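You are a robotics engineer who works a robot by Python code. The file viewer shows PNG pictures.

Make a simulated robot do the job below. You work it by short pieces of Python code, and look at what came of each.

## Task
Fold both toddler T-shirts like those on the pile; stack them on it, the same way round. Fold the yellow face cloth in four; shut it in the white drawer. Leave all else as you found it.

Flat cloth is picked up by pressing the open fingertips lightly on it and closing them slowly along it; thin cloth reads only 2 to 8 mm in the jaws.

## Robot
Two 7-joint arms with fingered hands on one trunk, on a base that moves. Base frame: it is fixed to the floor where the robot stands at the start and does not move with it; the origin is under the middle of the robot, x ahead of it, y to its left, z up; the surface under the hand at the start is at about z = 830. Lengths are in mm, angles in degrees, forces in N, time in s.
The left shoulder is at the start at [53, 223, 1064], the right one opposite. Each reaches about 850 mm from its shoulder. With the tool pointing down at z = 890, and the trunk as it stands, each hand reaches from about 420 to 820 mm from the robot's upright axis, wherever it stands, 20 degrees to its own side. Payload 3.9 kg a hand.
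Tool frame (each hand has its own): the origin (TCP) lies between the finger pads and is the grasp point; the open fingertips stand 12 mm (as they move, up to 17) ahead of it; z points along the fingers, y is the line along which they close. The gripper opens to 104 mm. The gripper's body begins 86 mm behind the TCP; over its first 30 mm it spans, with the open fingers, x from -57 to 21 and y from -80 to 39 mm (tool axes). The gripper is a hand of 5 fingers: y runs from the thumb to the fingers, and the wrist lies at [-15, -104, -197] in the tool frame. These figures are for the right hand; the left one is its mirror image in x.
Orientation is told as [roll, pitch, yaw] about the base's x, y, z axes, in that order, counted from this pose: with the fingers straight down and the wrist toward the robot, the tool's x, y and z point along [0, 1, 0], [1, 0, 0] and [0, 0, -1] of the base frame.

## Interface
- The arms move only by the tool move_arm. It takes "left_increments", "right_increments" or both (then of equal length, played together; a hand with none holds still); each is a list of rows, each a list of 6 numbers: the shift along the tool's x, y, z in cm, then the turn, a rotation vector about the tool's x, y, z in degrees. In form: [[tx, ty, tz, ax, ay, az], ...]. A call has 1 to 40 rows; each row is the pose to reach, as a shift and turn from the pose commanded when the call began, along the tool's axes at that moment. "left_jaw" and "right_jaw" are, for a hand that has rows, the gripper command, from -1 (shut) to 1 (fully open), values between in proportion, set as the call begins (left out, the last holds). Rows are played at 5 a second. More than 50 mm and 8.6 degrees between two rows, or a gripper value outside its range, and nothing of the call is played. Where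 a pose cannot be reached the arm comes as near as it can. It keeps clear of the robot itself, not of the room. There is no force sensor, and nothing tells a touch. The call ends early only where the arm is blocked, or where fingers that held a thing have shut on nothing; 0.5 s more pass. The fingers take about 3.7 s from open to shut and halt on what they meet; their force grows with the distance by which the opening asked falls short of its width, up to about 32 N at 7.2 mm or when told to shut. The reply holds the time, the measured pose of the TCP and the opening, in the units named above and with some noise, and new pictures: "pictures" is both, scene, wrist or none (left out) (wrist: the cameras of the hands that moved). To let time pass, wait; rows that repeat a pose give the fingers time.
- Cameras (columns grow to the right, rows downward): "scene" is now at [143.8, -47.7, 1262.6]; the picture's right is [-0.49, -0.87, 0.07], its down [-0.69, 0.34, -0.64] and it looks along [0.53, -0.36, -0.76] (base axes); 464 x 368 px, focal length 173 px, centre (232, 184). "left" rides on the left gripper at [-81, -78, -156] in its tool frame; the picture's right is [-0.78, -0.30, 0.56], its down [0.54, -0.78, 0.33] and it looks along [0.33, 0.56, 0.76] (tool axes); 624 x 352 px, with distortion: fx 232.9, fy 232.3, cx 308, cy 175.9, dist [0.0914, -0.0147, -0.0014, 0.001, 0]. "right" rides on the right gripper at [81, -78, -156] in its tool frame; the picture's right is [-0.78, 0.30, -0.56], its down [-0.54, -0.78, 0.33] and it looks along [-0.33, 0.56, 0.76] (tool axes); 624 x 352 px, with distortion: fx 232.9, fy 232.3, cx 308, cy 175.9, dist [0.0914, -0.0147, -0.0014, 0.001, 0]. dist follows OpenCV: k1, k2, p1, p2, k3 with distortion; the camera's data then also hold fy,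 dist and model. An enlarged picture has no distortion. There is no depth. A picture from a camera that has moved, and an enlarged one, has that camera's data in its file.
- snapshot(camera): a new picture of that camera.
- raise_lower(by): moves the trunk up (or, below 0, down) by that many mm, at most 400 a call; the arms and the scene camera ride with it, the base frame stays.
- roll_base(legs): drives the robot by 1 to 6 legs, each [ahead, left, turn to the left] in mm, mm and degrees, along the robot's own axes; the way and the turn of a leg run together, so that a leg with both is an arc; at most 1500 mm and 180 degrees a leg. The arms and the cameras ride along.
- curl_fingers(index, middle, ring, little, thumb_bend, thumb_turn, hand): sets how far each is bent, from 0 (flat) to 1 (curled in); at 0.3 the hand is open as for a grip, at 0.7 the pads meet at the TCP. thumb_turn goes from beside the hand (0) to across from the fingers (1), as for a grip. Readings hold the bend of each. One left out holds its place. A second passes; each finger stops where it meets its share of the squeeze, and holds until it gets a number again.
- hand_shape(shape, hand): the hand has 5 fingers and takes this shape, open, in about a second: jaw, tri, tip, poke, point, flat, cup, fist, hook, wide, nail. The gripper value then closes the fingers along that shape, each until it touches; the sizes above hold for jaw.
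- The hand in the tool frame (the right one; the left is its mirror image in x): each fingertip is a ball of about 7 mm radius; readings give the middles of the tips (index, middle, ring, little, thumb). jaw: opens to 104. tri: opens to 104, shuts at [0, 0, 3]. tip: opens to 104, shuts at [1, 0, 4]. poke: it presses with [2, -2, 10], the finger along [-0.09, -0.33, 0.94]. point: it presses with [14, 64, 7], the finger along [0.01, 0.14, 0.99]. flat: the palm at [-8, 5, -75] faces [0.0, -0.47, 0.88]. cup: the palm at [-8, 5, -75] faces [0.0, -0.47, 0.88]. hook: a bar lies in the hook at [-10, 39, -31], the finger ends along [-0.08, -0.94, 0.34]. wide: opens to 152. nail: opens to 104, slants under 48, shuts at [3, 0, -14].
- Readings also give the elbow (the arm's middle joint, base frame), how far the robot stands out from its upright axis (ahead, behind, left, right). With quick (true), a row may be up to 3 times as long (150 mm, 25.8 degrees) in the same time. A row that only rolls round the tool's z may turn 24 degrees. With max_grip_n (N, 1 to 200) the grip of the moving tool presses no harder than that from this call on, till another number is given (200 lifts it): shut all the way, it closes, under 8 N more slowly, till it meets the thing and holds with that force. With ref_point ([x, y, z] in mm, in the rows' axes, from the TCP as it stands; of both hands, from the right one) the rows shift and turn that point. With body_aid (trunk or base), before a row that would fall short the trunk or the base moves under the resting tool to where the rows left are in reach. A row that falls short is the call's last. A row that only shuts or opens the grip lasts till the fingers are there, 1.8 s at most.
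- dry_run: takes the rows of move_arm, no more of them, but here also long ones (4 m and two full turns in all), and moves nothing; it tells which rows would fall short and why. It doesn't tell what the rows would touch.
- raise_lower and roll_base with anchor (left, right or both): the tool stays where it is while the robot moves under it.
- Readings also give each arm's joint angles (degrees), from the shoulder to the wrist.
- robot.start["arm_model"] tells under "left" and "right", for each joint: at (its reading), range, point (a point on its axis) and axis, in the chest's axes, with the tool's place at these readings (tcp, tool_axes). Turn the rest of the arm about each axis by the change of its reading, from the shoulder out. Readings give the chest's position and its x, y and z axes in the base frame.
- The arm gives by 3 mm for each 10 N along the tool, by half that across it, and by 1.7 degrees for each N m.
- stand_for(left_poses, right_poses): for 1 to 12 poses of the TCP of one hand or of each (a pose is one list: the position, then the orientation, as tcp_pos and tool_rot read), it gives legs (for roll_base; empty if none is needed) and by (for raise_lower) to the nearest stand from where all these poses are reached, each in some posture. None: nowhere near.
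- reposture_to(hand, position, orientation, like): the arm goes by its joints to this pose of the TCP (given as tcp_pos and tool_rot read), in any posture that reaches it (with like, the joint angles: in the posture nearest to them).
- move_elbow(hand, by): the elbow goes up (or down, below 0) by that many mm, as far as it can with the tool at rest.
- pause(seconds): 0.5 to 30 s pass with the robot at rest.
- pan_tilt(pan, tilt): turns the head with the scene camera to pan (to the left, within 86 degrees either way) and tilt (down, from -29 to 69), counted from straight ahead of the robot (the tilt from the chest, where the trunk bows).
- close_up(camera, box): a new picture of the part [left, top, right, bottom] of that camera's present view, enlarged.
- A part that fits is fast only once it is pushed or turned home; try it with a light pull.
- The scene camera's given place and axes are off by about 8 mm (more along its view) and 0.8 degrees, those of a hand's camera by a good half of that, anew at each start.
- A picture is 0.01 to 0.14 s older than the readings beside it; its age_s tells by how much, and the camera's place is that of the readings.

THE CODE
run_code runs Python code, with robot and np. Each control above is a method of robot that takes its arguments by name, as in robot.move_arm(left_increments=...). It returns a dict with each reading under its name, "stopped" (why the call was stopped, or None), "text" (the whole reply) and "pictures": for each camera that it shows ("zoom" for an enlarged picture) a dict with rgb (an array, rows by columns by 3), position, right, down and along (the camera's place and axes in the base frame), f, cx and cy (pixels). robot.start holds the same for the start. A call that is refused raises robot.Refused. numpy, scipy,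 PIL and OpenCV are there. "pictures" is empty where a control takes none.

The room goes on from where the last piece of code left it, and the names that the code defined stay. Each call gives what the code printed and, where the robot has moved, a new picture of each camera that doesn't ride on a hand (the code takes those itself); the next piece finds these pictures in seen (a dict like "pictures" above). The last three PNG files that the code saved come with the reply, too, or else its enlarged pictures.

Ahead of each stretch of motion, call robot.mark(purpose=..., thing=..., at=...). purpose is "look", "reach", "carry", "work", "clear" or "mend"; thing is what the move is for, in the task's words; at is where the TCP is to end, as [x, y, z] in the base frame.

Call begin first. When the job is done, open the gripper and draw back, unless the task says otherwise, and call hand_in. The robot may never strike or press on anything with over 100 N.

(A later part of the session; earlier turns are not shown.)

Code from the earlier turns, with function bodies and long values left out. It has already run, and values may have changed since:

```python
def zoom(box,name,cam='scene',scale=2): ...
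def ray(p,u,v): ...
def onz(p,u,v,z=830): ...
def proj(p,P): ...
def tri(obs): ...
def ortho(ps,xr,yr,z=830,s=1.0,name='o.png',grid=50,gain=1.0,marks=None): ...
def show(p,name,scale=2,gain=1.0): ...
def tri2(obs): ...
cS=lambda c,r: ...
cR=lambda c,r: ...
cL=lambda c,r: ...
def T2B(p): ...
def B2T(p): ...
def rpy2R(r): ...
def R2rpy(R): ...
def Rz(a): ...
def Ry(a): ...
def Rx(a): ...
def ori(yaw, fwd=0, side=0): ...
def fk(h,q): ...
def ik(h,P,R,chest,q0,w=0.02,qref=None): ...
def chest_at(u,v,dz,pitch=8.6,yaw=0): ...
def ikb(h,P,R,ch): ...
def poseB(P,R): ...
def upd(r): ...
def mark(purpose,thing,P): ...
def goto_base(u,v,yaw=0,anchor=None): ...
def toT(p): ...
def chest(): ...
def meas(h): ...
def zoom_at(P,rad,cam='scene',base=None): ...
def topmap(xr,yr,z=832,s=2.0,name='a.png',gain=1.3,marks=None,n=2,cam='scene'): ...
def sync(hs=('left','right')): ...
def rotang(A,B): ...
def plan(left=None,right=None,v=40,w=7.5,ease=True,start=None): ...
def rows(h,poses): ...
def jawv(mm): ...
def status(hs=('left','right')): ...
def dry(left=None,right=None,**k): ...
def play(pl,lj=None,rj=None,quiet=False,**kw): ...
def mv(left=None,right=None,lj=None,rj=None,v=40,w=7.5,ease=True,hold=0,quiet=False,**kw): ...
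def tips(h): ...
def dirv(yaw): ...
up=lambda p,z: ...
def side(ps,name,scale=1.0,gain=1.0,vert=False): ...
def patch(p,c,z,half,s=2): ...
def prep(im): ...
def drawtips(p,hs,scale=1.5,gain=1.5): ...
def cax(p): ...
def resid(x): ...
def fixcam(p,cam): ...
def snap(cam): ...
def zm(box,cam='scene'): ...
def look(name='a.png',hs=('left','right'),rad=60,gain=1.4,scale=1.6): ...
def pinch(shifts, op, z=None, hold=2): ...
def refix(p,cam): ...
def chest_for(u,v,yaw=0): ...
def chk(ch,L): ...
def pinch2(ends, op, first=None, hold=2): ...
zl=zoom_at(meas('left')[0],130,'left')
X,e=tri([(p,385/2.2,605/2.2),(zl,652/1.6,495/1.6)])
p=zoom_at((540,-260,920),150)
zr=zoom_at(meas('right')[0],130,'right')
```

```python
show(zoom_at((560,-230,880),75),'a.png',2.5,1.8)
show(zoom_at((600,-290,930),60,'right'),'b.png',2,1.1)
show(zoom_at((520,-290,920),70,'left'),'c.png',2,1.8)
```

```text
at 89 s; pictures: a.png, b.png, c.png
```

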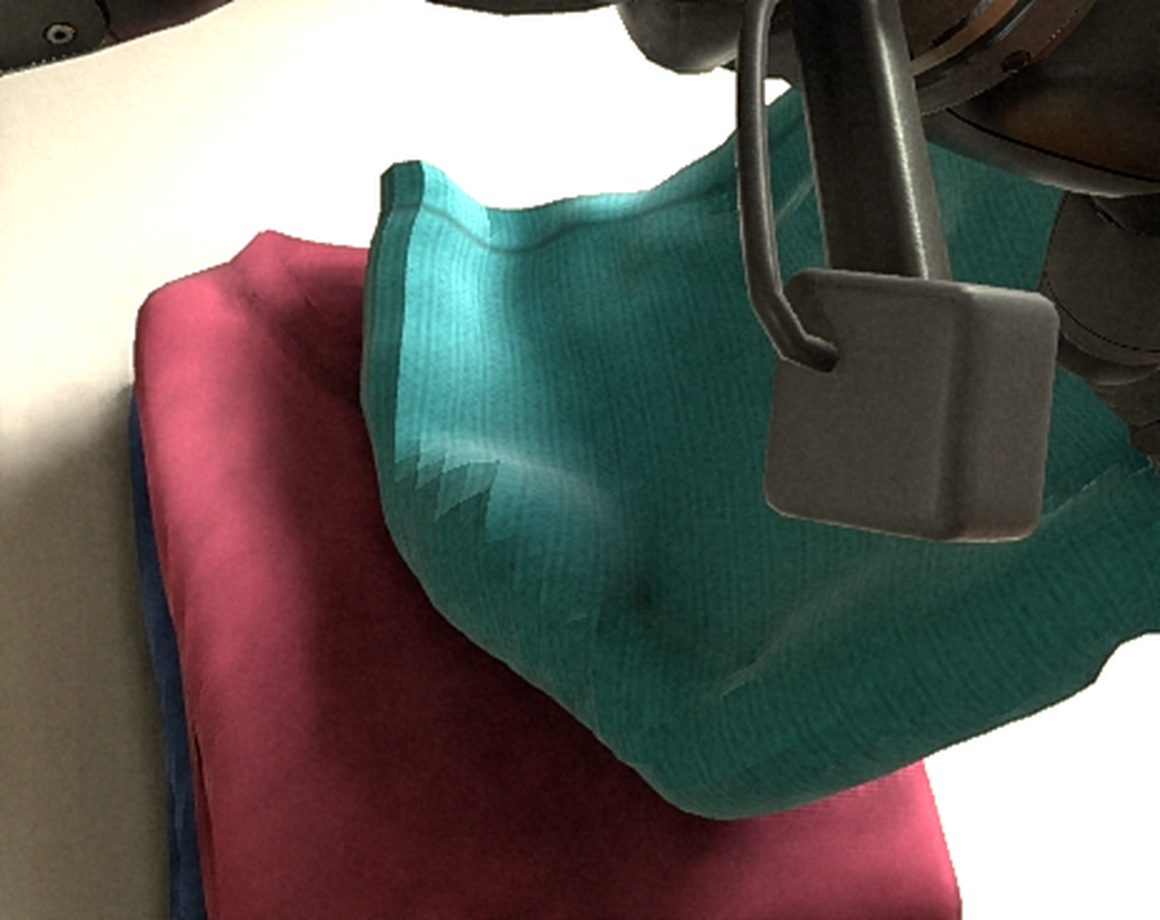

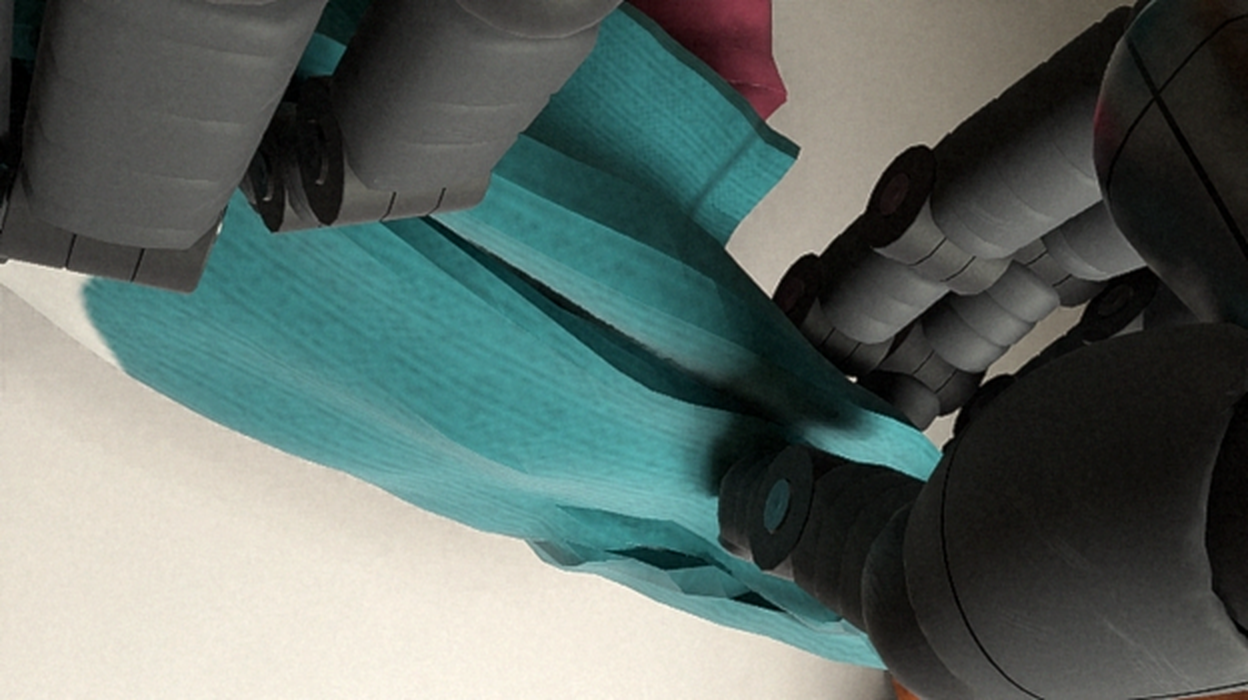

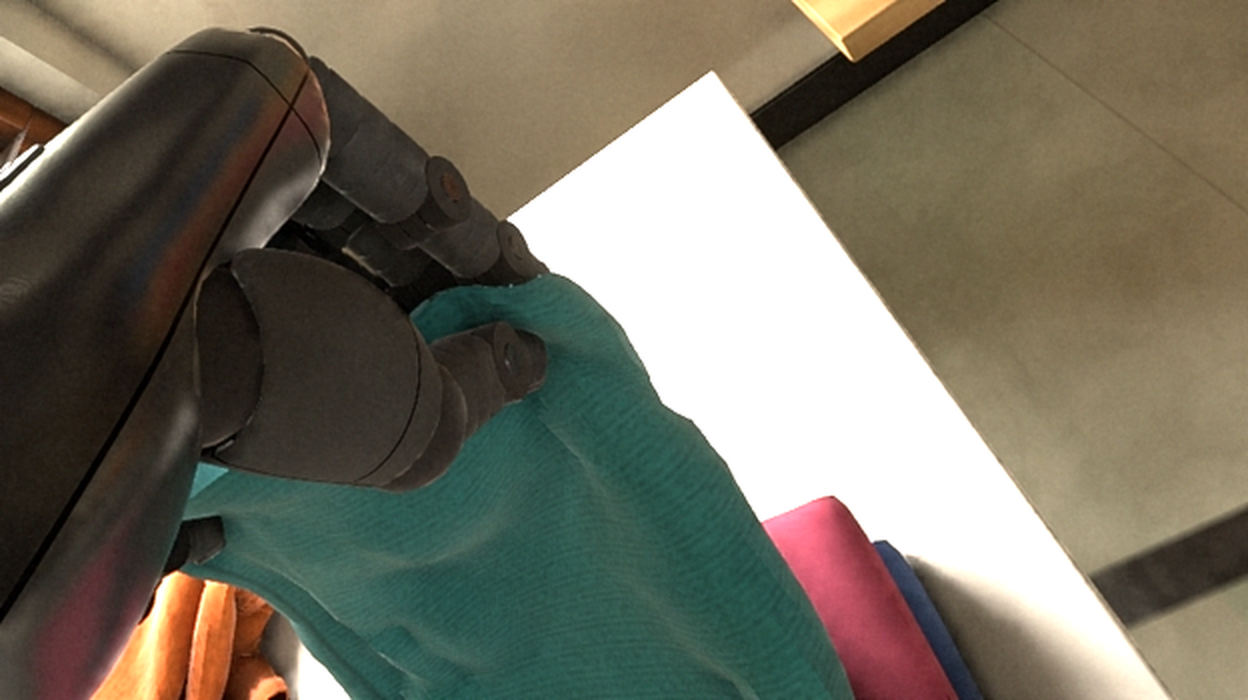

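```python
mark('mend','teal T-shirt',(586,-345,1040))
Lw=[((461,-335,1040),ori(-95,38))];Rw=[((587,-346,1040),ori(80,-26))]
r=dry(Lw+[((470,-173,882),ori(-95,38))],Rw+[((596,-184,882),ori(80,-26))])
if 'every row' in r['text']:
    r=mv(Lw,Rw,v=20,w=5)
    side([snap('left'),snap('right')],'a.png',1.8,1.2,vert=True)
    p=zoom_at((540,-280,920),140);show(p,'b.png',2.4,1.3)
```

```text
dry 13 every row is in reach
left fingertips at the last pose, as now bent (base frame): [[387.0, -310.0, 881.0], [406.0, -319.0, 881.0], [421.0, -318.0, 883.0], [438.0, -318.0, 893.0], [401.0, -302.0, 874.0]]
right fingertips at the last pose, as now bent (base frame): [[509.0, -347.0, 874.0], [526.0, -356.0, 875.0], [537.0, -367.0, 881.0], [553.0, -368.0, 892.0], [508.0, -364.0, 884.0]]
t 90.7 rows 6
  left [ 461.7 -335.8 1039.6] err [ 0.7 -0.8 -0.4] 0.2 open 0.0 q [67, 1, -72, 101, 71, -35, -4] elb [ 487.  155. 1035.]
  right [ 586.3 -346.4 1040.6] err [-0.7 -0.4  0.6] 0.1 open 0.0 q [103, 59, -86, 102, 104, -92, -35] elb [ 371. -546. 1206.]
at 92 s; pictures: scene, a.png, b.png
```

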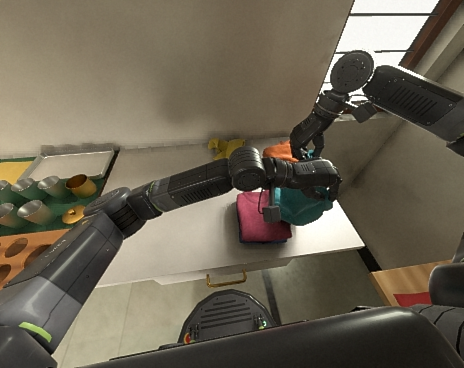

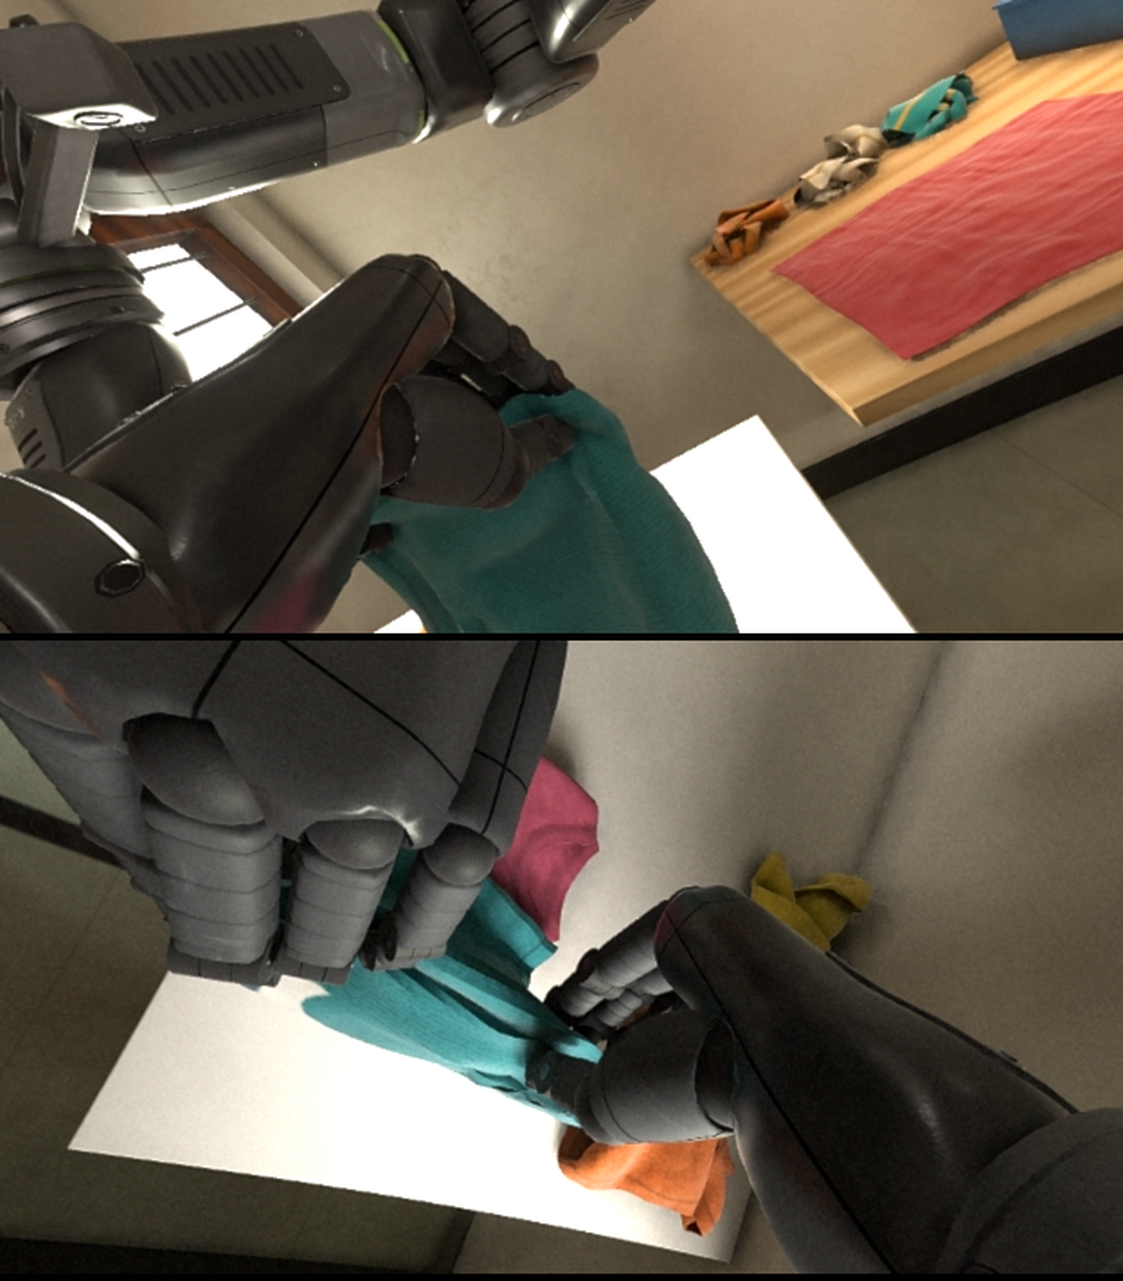

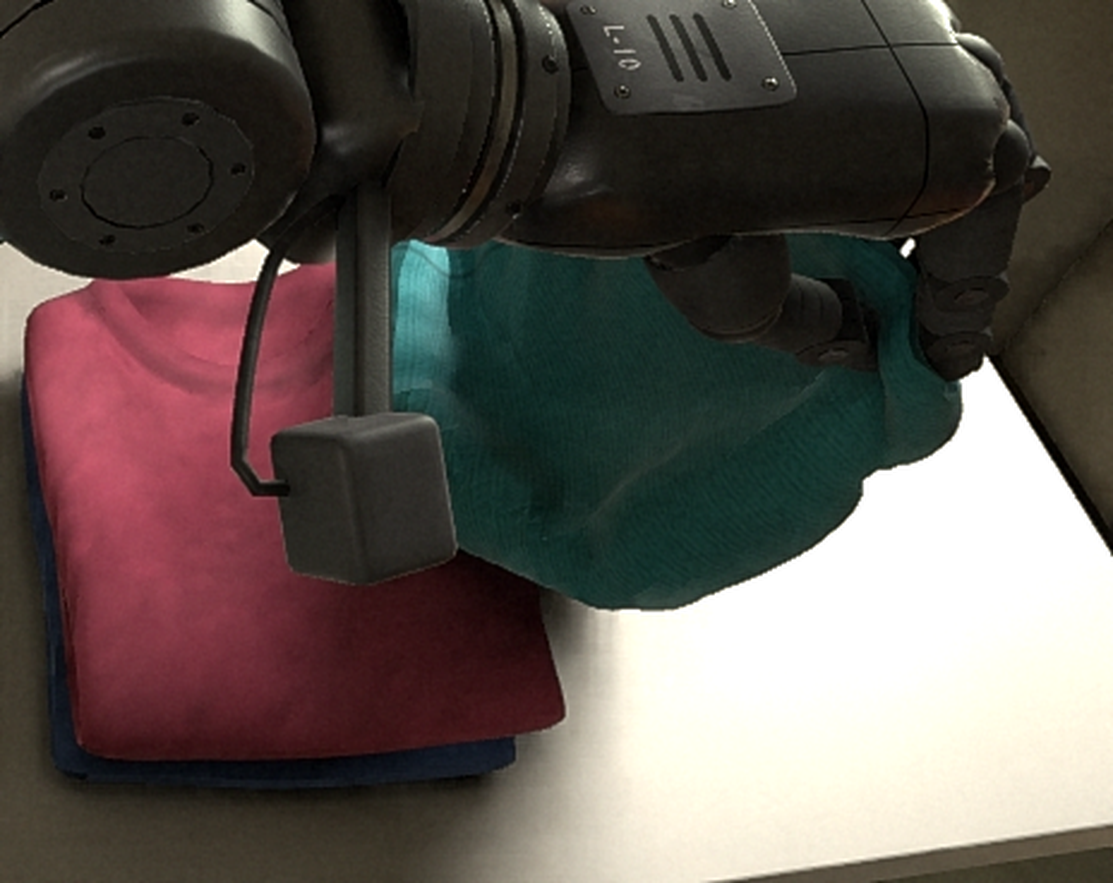

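```python
R3=snap('right')
X,e=tri([(p,392/2.4,235/2.4),(R3,556/1.8,(950-641)/1.8)]);print(X.round(),e,X-meas('right')[0])
for z in(880,895,910): print(z,onz(p,630/2.4,608/2.4,z).round(),onz(p,460/2.4,550/2.4,z).round(),onz(R3,556/1.8,309/1.8,z).round())
show(zoom_at((590,-310,930),75,'right'),'b.png',2,1.1)
show(zoom_at((540,-300,900),60),'a.png',2.5,2)
```

```text
[ 630. -286.  879.] [2.5, 2.5] [  44.06914125   60.92579148 -161.19325059]
880 [ 467. -316.  880.] [ 495. -268.  880.] [ 633. -284.  880.]
895 [ 460. -308.  895.] [ 487. -262.  895.] [ 627. -286.  895.]
910 [ 454. -301.  910.] [ 480. -256.  910.] [ 621. -288.  910.]
at 92 s; pictures: b.png, a.png
```

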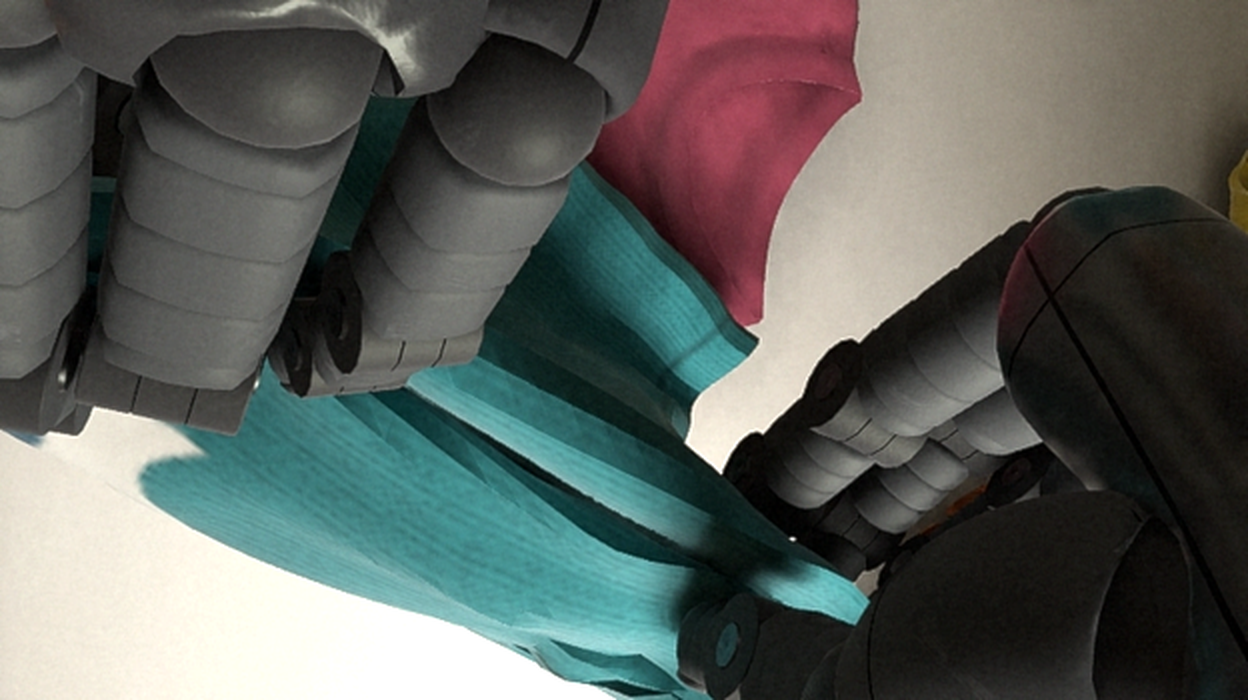

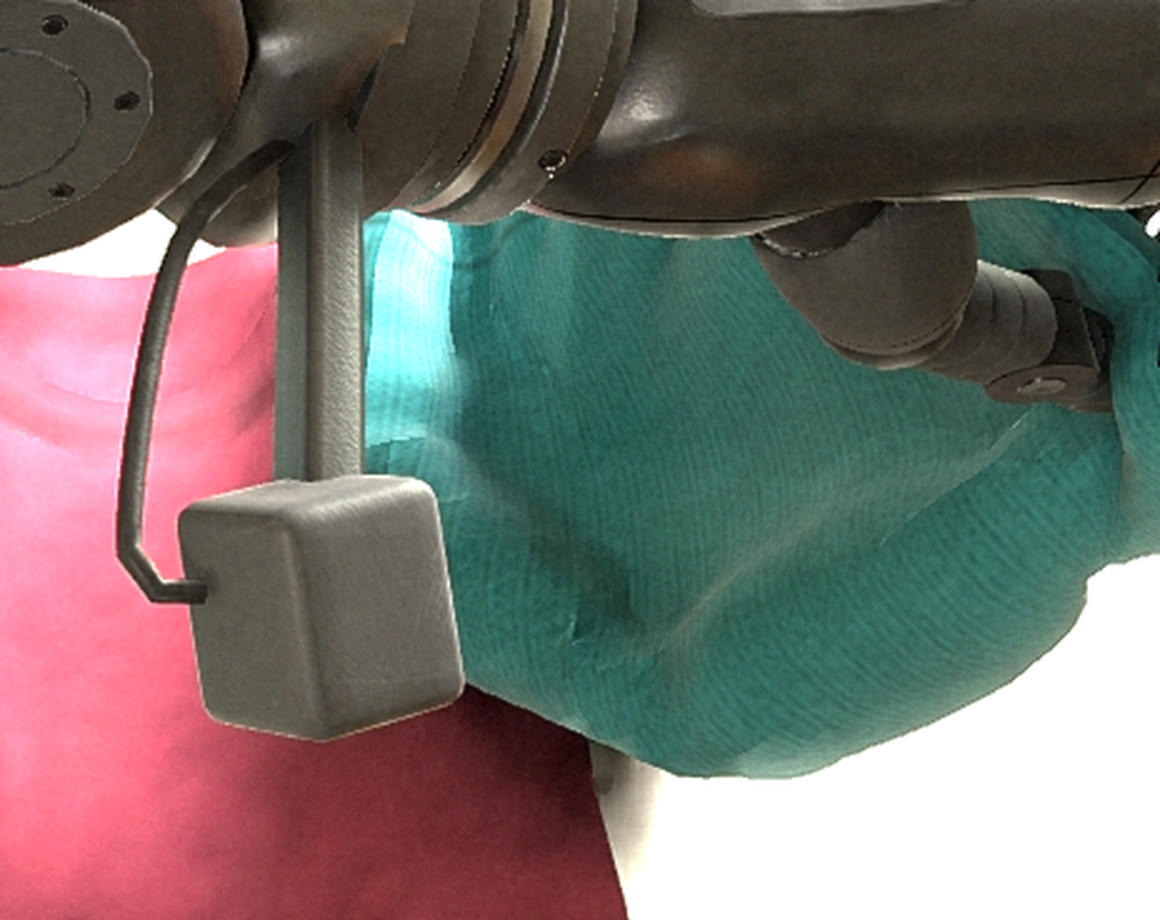

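```python
mark('carry','teal T-shirt',(590,-262,968))
r=mv([((462,-320,1002),ori(-95,38)),((464,-285,985),ori(-95,38)),((466,-250,966),ori(-95,38))],[((587,-335,1002),ori(80,-26)),((589,-298,985),ori(80,-26)),((591,-262,966),ori(80,-26))],v=16,w=5)
side([snap('left'),snap('right')],'a.png',1.8,1.2,vert=True)
p=zoom_at((540,-250,900),140);show(p,'b.png',2.4,1.3)
```

```text
t 94.3 rows 9
  left [ 466.1 -250.4  965.7] err [ 0.1 -0.4 -0.3] 0.2 open 0.0 q [59, 17, -76, 110, 78, -30, -18] elb [458. 246. 998.]
  right [ 591.  -262.1  966.6] err [-0.  -0.1  0.6] 0.1 open 0.0 q [96, 49, -91, 105, 97, -81, -24] elb [ 417. -510. 1183.]
at 94 s; pictures: scene, a.png, b.png
```

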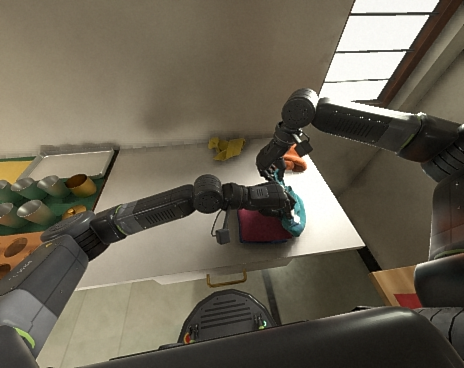

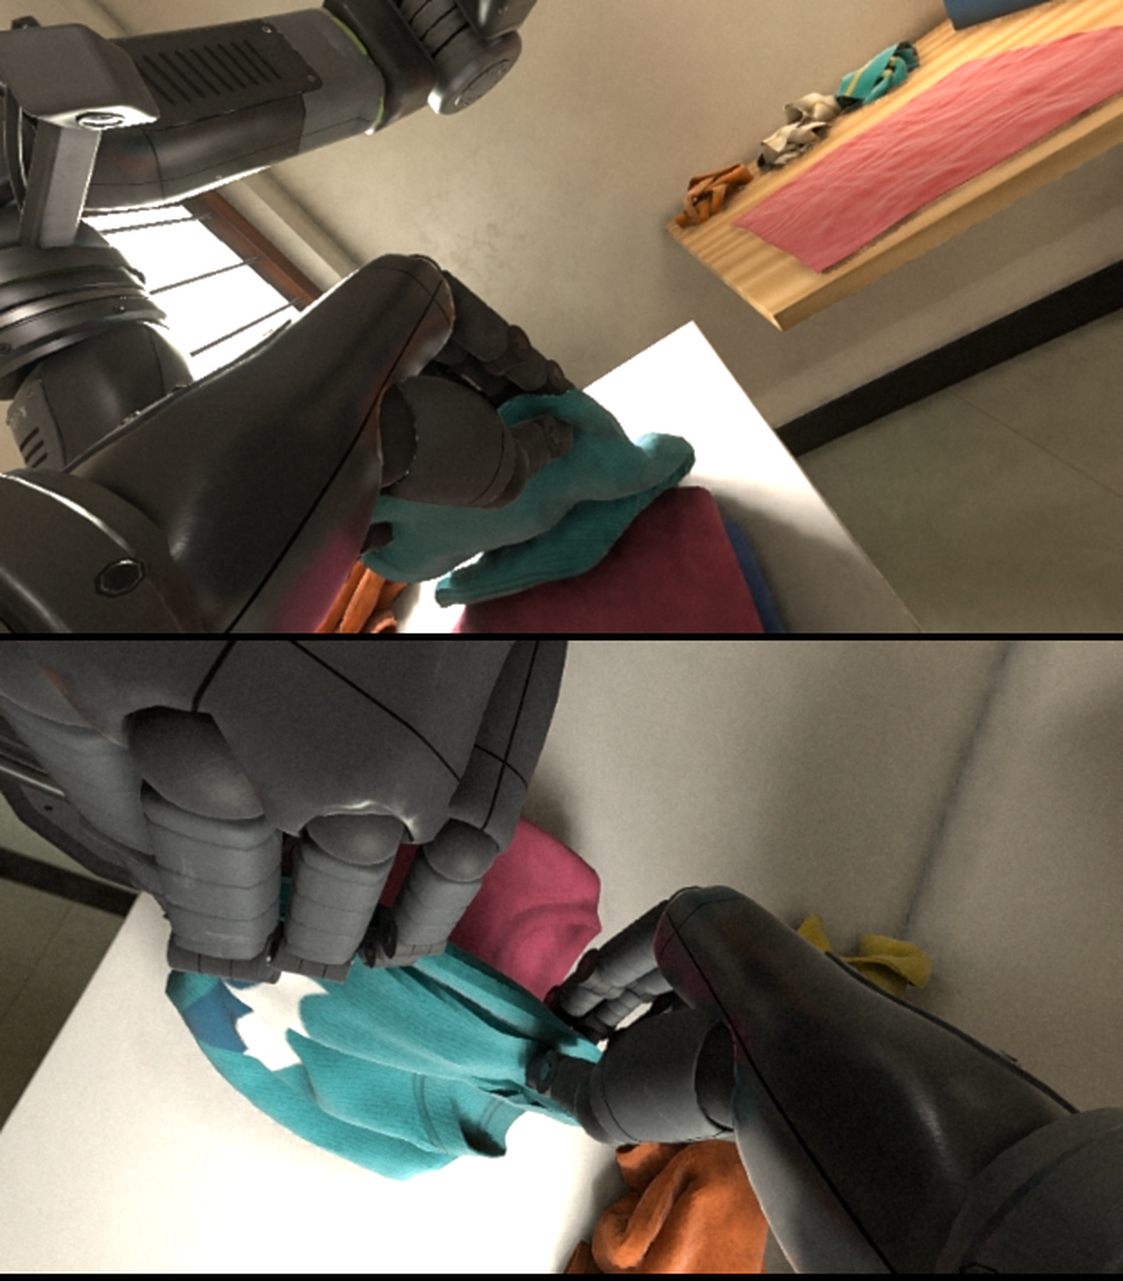

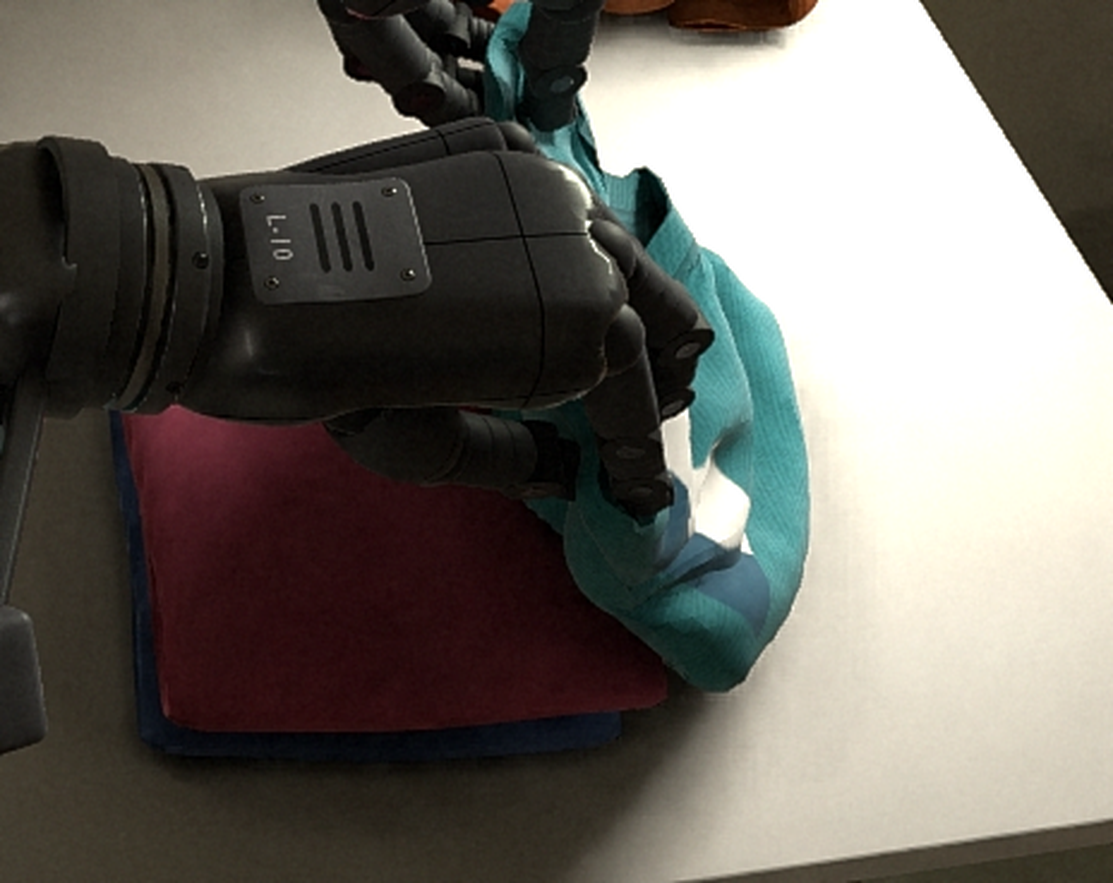

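```python
zr=zoom_at((560,-330,880),100,'right')
side([ortho(p,(400,700),(-420,-120),860,2.2,None),ortho(zr,(400,700),(-420,-120),860,2.2,None)],'a.png',1,1.1)
show(zr,'b.png',2,1.0)
show(zoom_at((540,-300,880),70,'left'),'c.png',2,1.5)
```

```text
at 94 s; pictures: a.png, b.png, c.png
```

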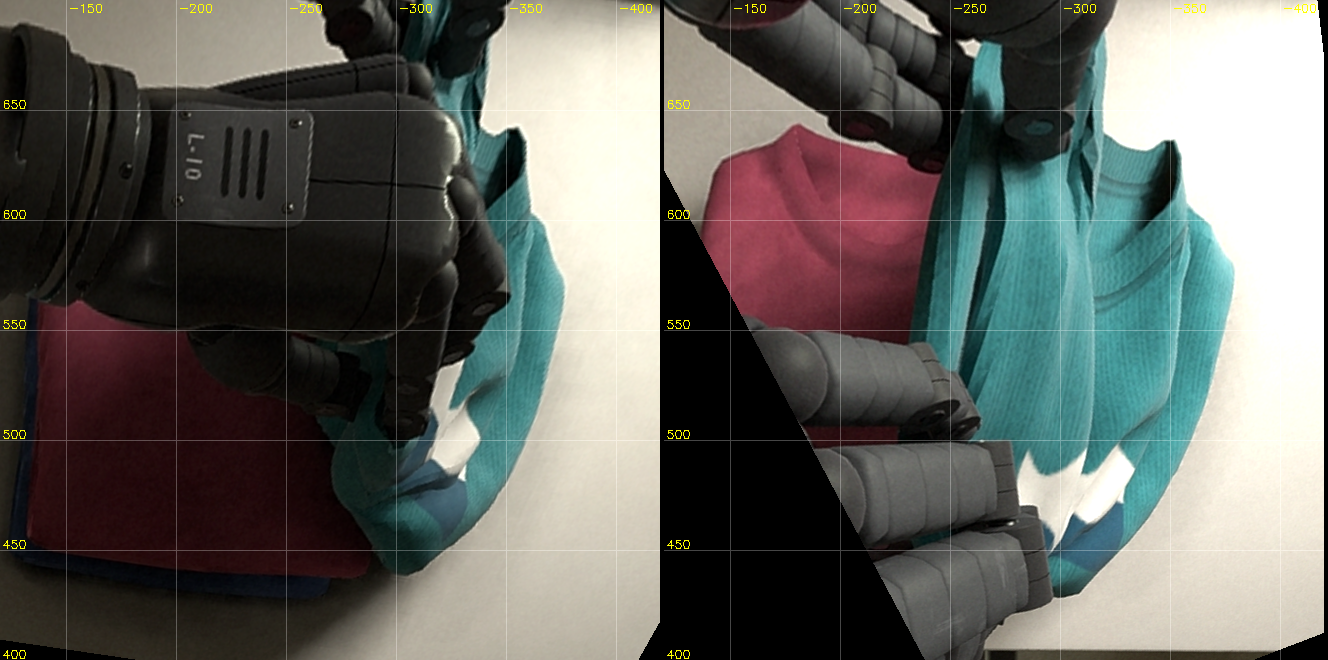

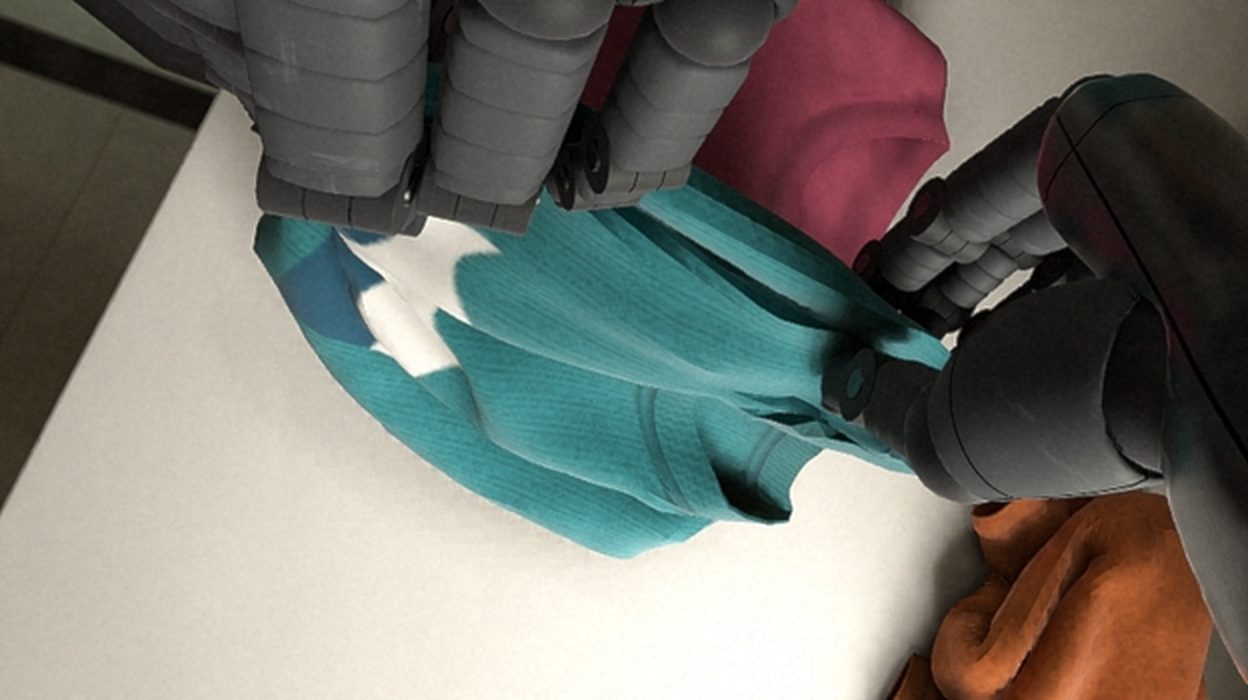

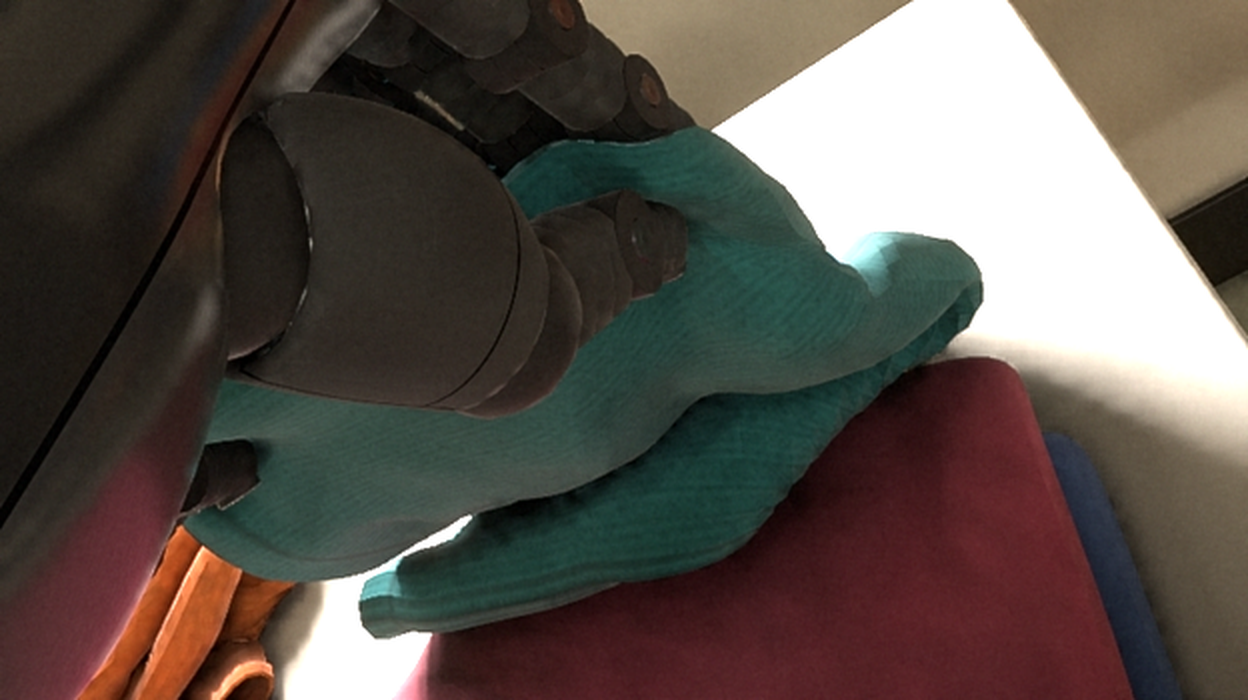

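```python
mark('carry','teal T-shirt',(597,-180,888))
r=mv([((470,-205,940),ori(-95,38)),((474,-175,910),ori(-95,38)),((475,-168,887),ori(-95,38))],[((595,-216,940),ori(80,-26)),((599,-186,910),ori(80,-26)),((600,-179,888),ori(80,-26))],v=16,w=5)
p=zoom_at((540,-230,880),130);zr=zoom_at((560,-260,880),120,'right')
side([ortho(p,(400,700),(-400,-100),872,2.2,None),ortho(zr,(400,700),(-400,-100),872,2.2,None)],'a.png',1,1.1)
side([snap('left'),snap('right')],'b.png',1.8,1.2,vert=True)
```

```text
t 97.5 rows 9
  left [ 474.6 -168.   887.1] err [-0.4  0.   0.1] 0.2 open 0.0 q [48, 30, -74, 110, 99, -30, -50] elb [401. 317. 968.]
  right [ 600.2 -179.5  888.4] err [ 0.2 -0.5  0.4] 0.1 open 0.0 q [88, 36, -95, 100, 88, -73, -16] elb [ 464. -451. 1149.]
at 98 s; pictures: scene, a.png, b.png
```

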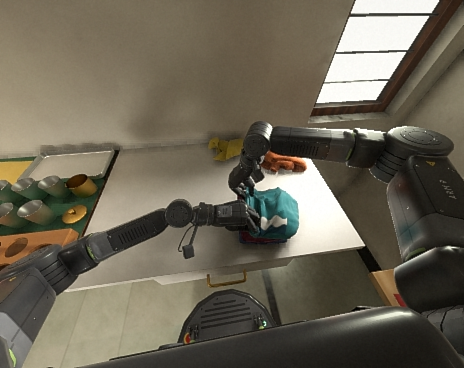

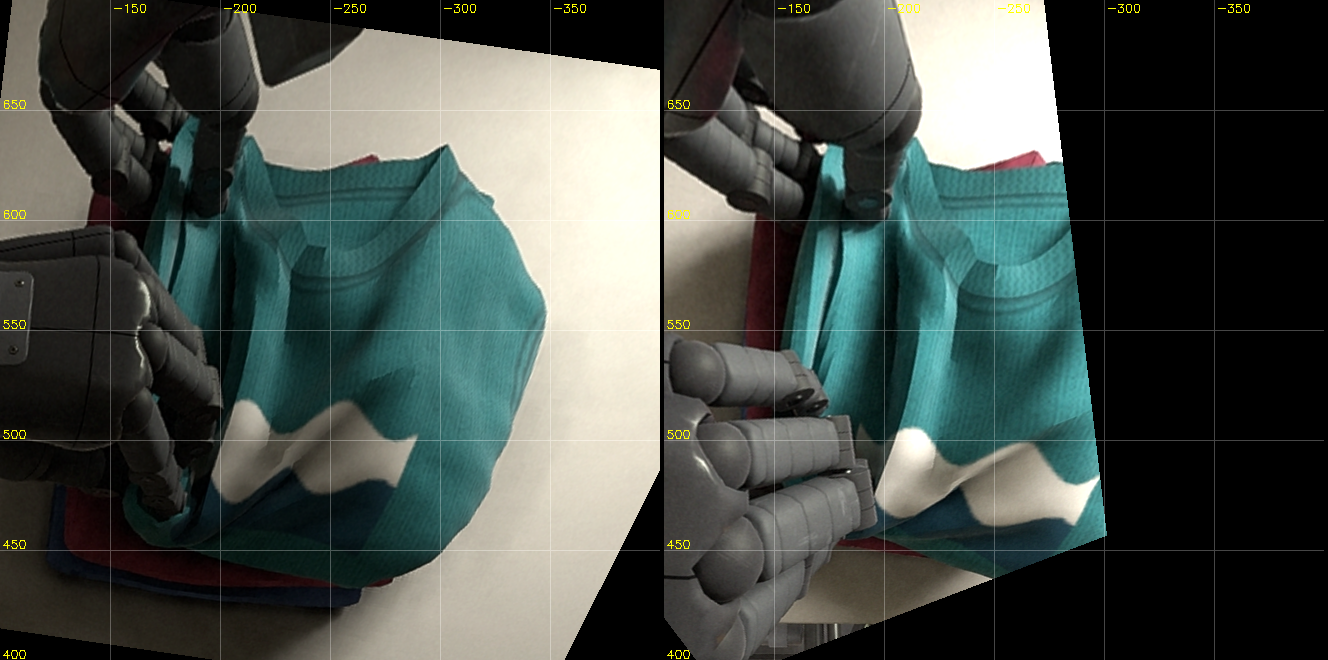

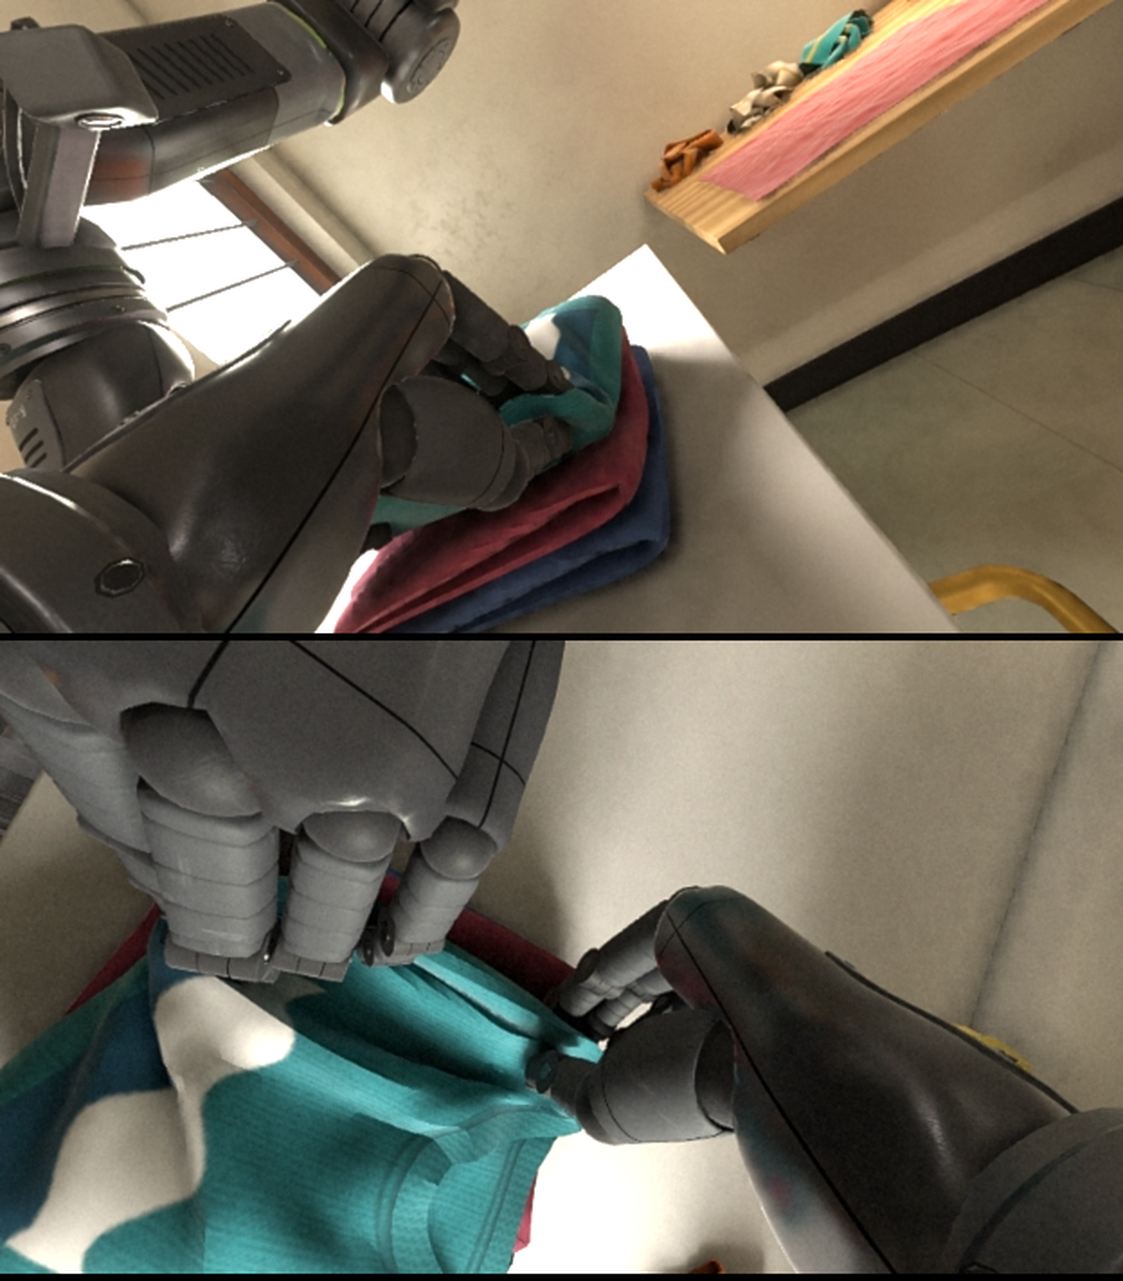

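```python
mark('carry','teal T-shirt',(603,-155,888))
r=mv([((472,-150,887),ori(-95,30))],[((604,-155,888),ori(80,-20))],v=8,w=4,quiet=True)
p=zoom_at((540,-230,880),130)
o1=ortho(p,(400,700),(-400,-100),872,2.2,None)
mark('clear','teal T-shirt',(600,-100,940))
pl=plan([((472,-146,889),ori(-95,20)),((476,-105,890),ori(-95,8)),((478,-70,945),ori(-88,5))],[((604,-151,890),ori(80,-10)),((608,-110,891),ori(80,0)),((612,-95,950),ori(76,0))],v=12,w=5)
for h in pl: pl[h]=[pl[h][0]]*2+pl[h]
r=play(pl,lj=32,rj=32)
p=zoom_at((540,-230,880),130)
side([o1,ortho(p,(400,700),(-400,-100),872,2.2,None)],'a.png',1,1.1)
side([snap('left'),snap('right')],'b.png',1.8,1.2,vert=True)
```

```text
t 102.8 rows 14
  left [478.2 -70.  944.9] err [ 0.2  0.  -0.1] 0.2 open 30.9 q [74, 36, -78, 126, 79, -57, -2] elb [ 451.  350. 1088.]
  right [611.8 -95.  950.4] err [-0.2 -0.   0.4] 0.2 open 30.6 q [85, 39, -84, 104, 93, -56, -14] elb [ 453. -465. 1137.]
at 103 s; pictures: scene, a.png, b.png
```

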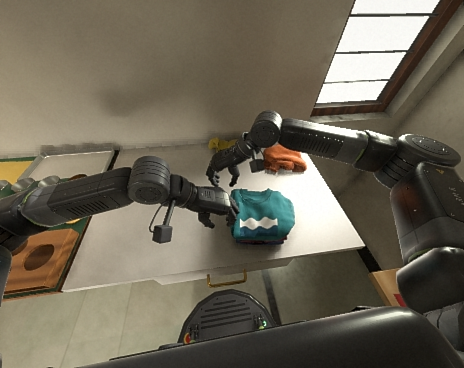

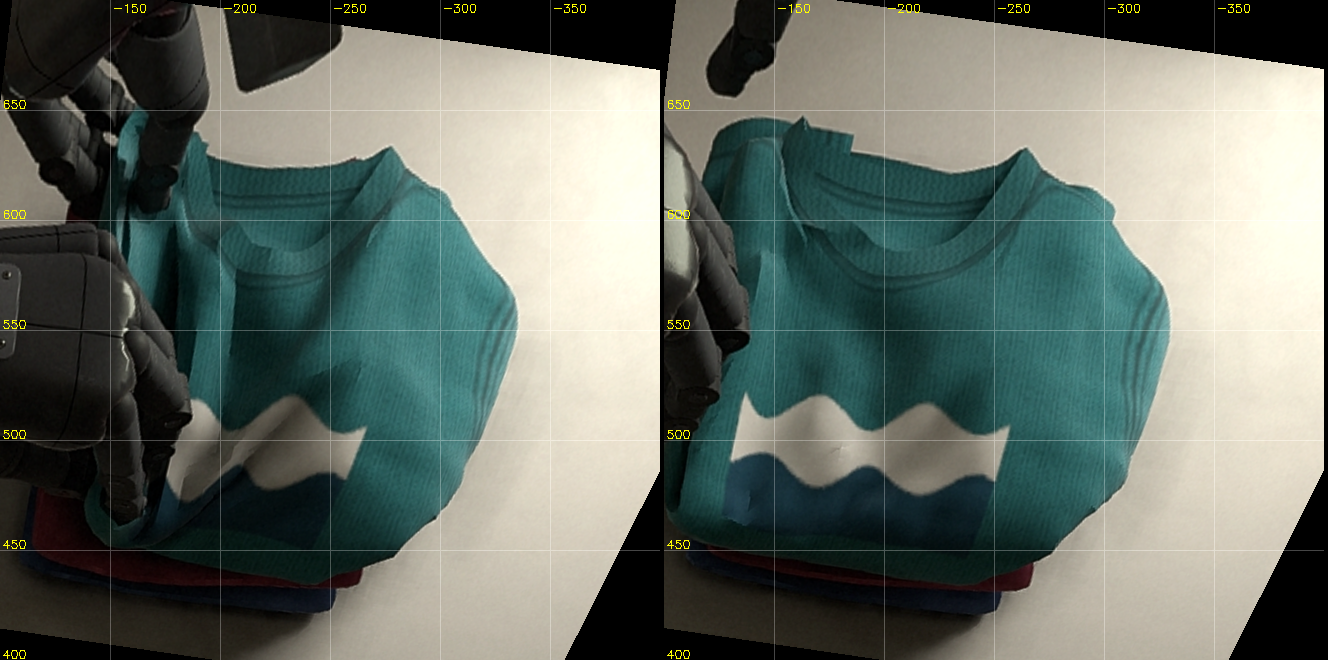

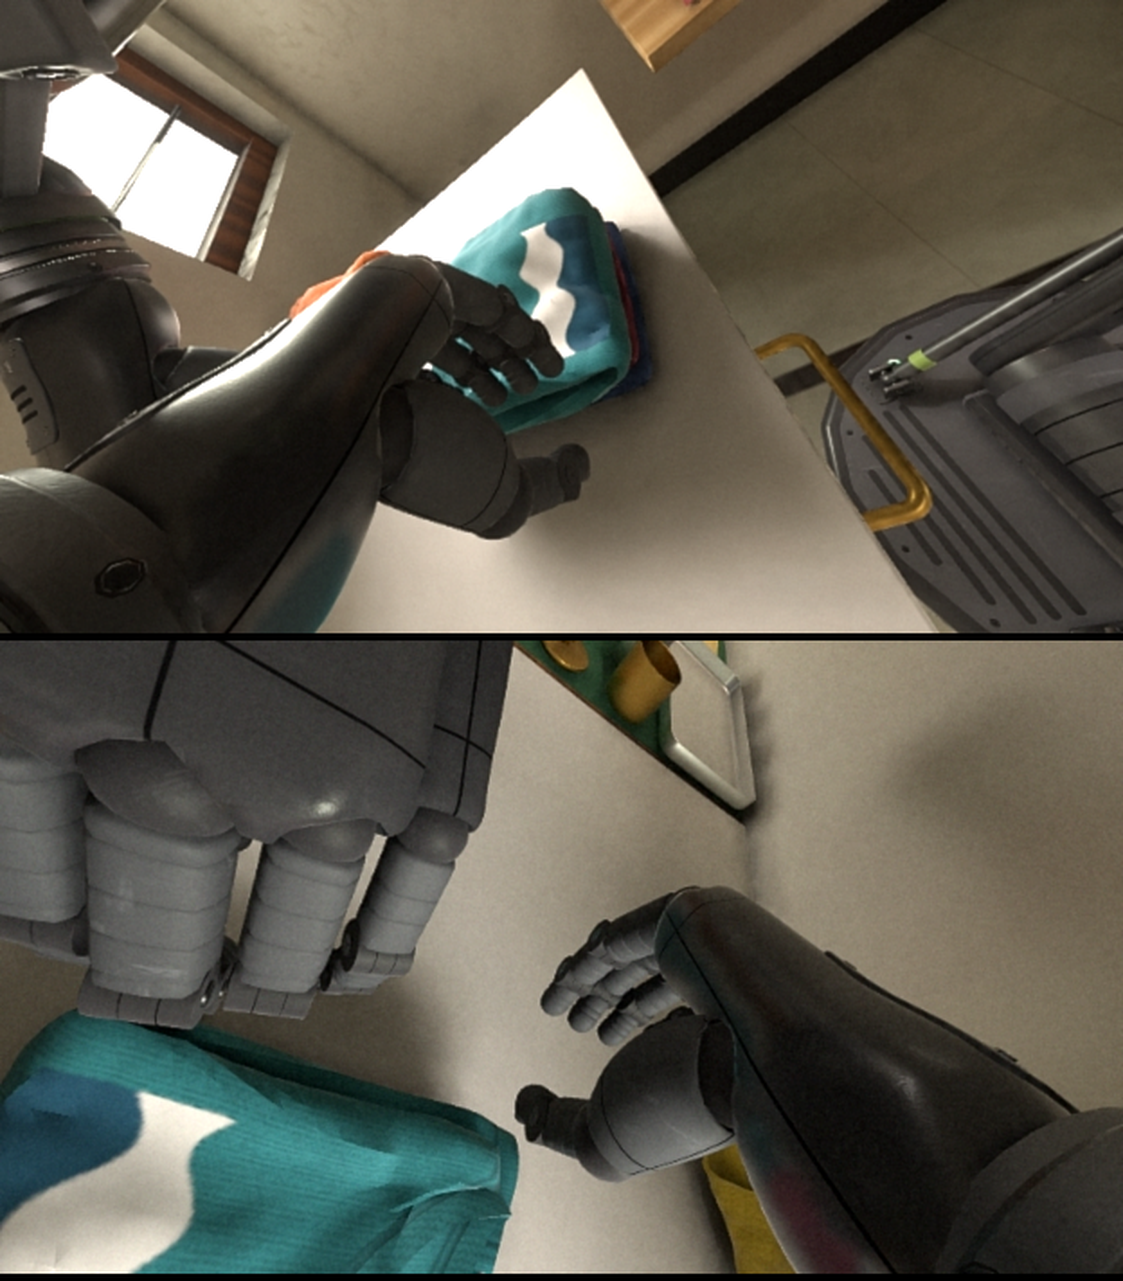

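```python
show(zoom_at((540,-220,870),115),'a.png',2.6,1.2)
side([zoom_at((500,-200,870),90,'left'),zoom_at((560,-170,870),90,'right')],'b.png',1.8,1.3,vert=True)
```

```text
at 103 s; pictures: a.png, b.png
```

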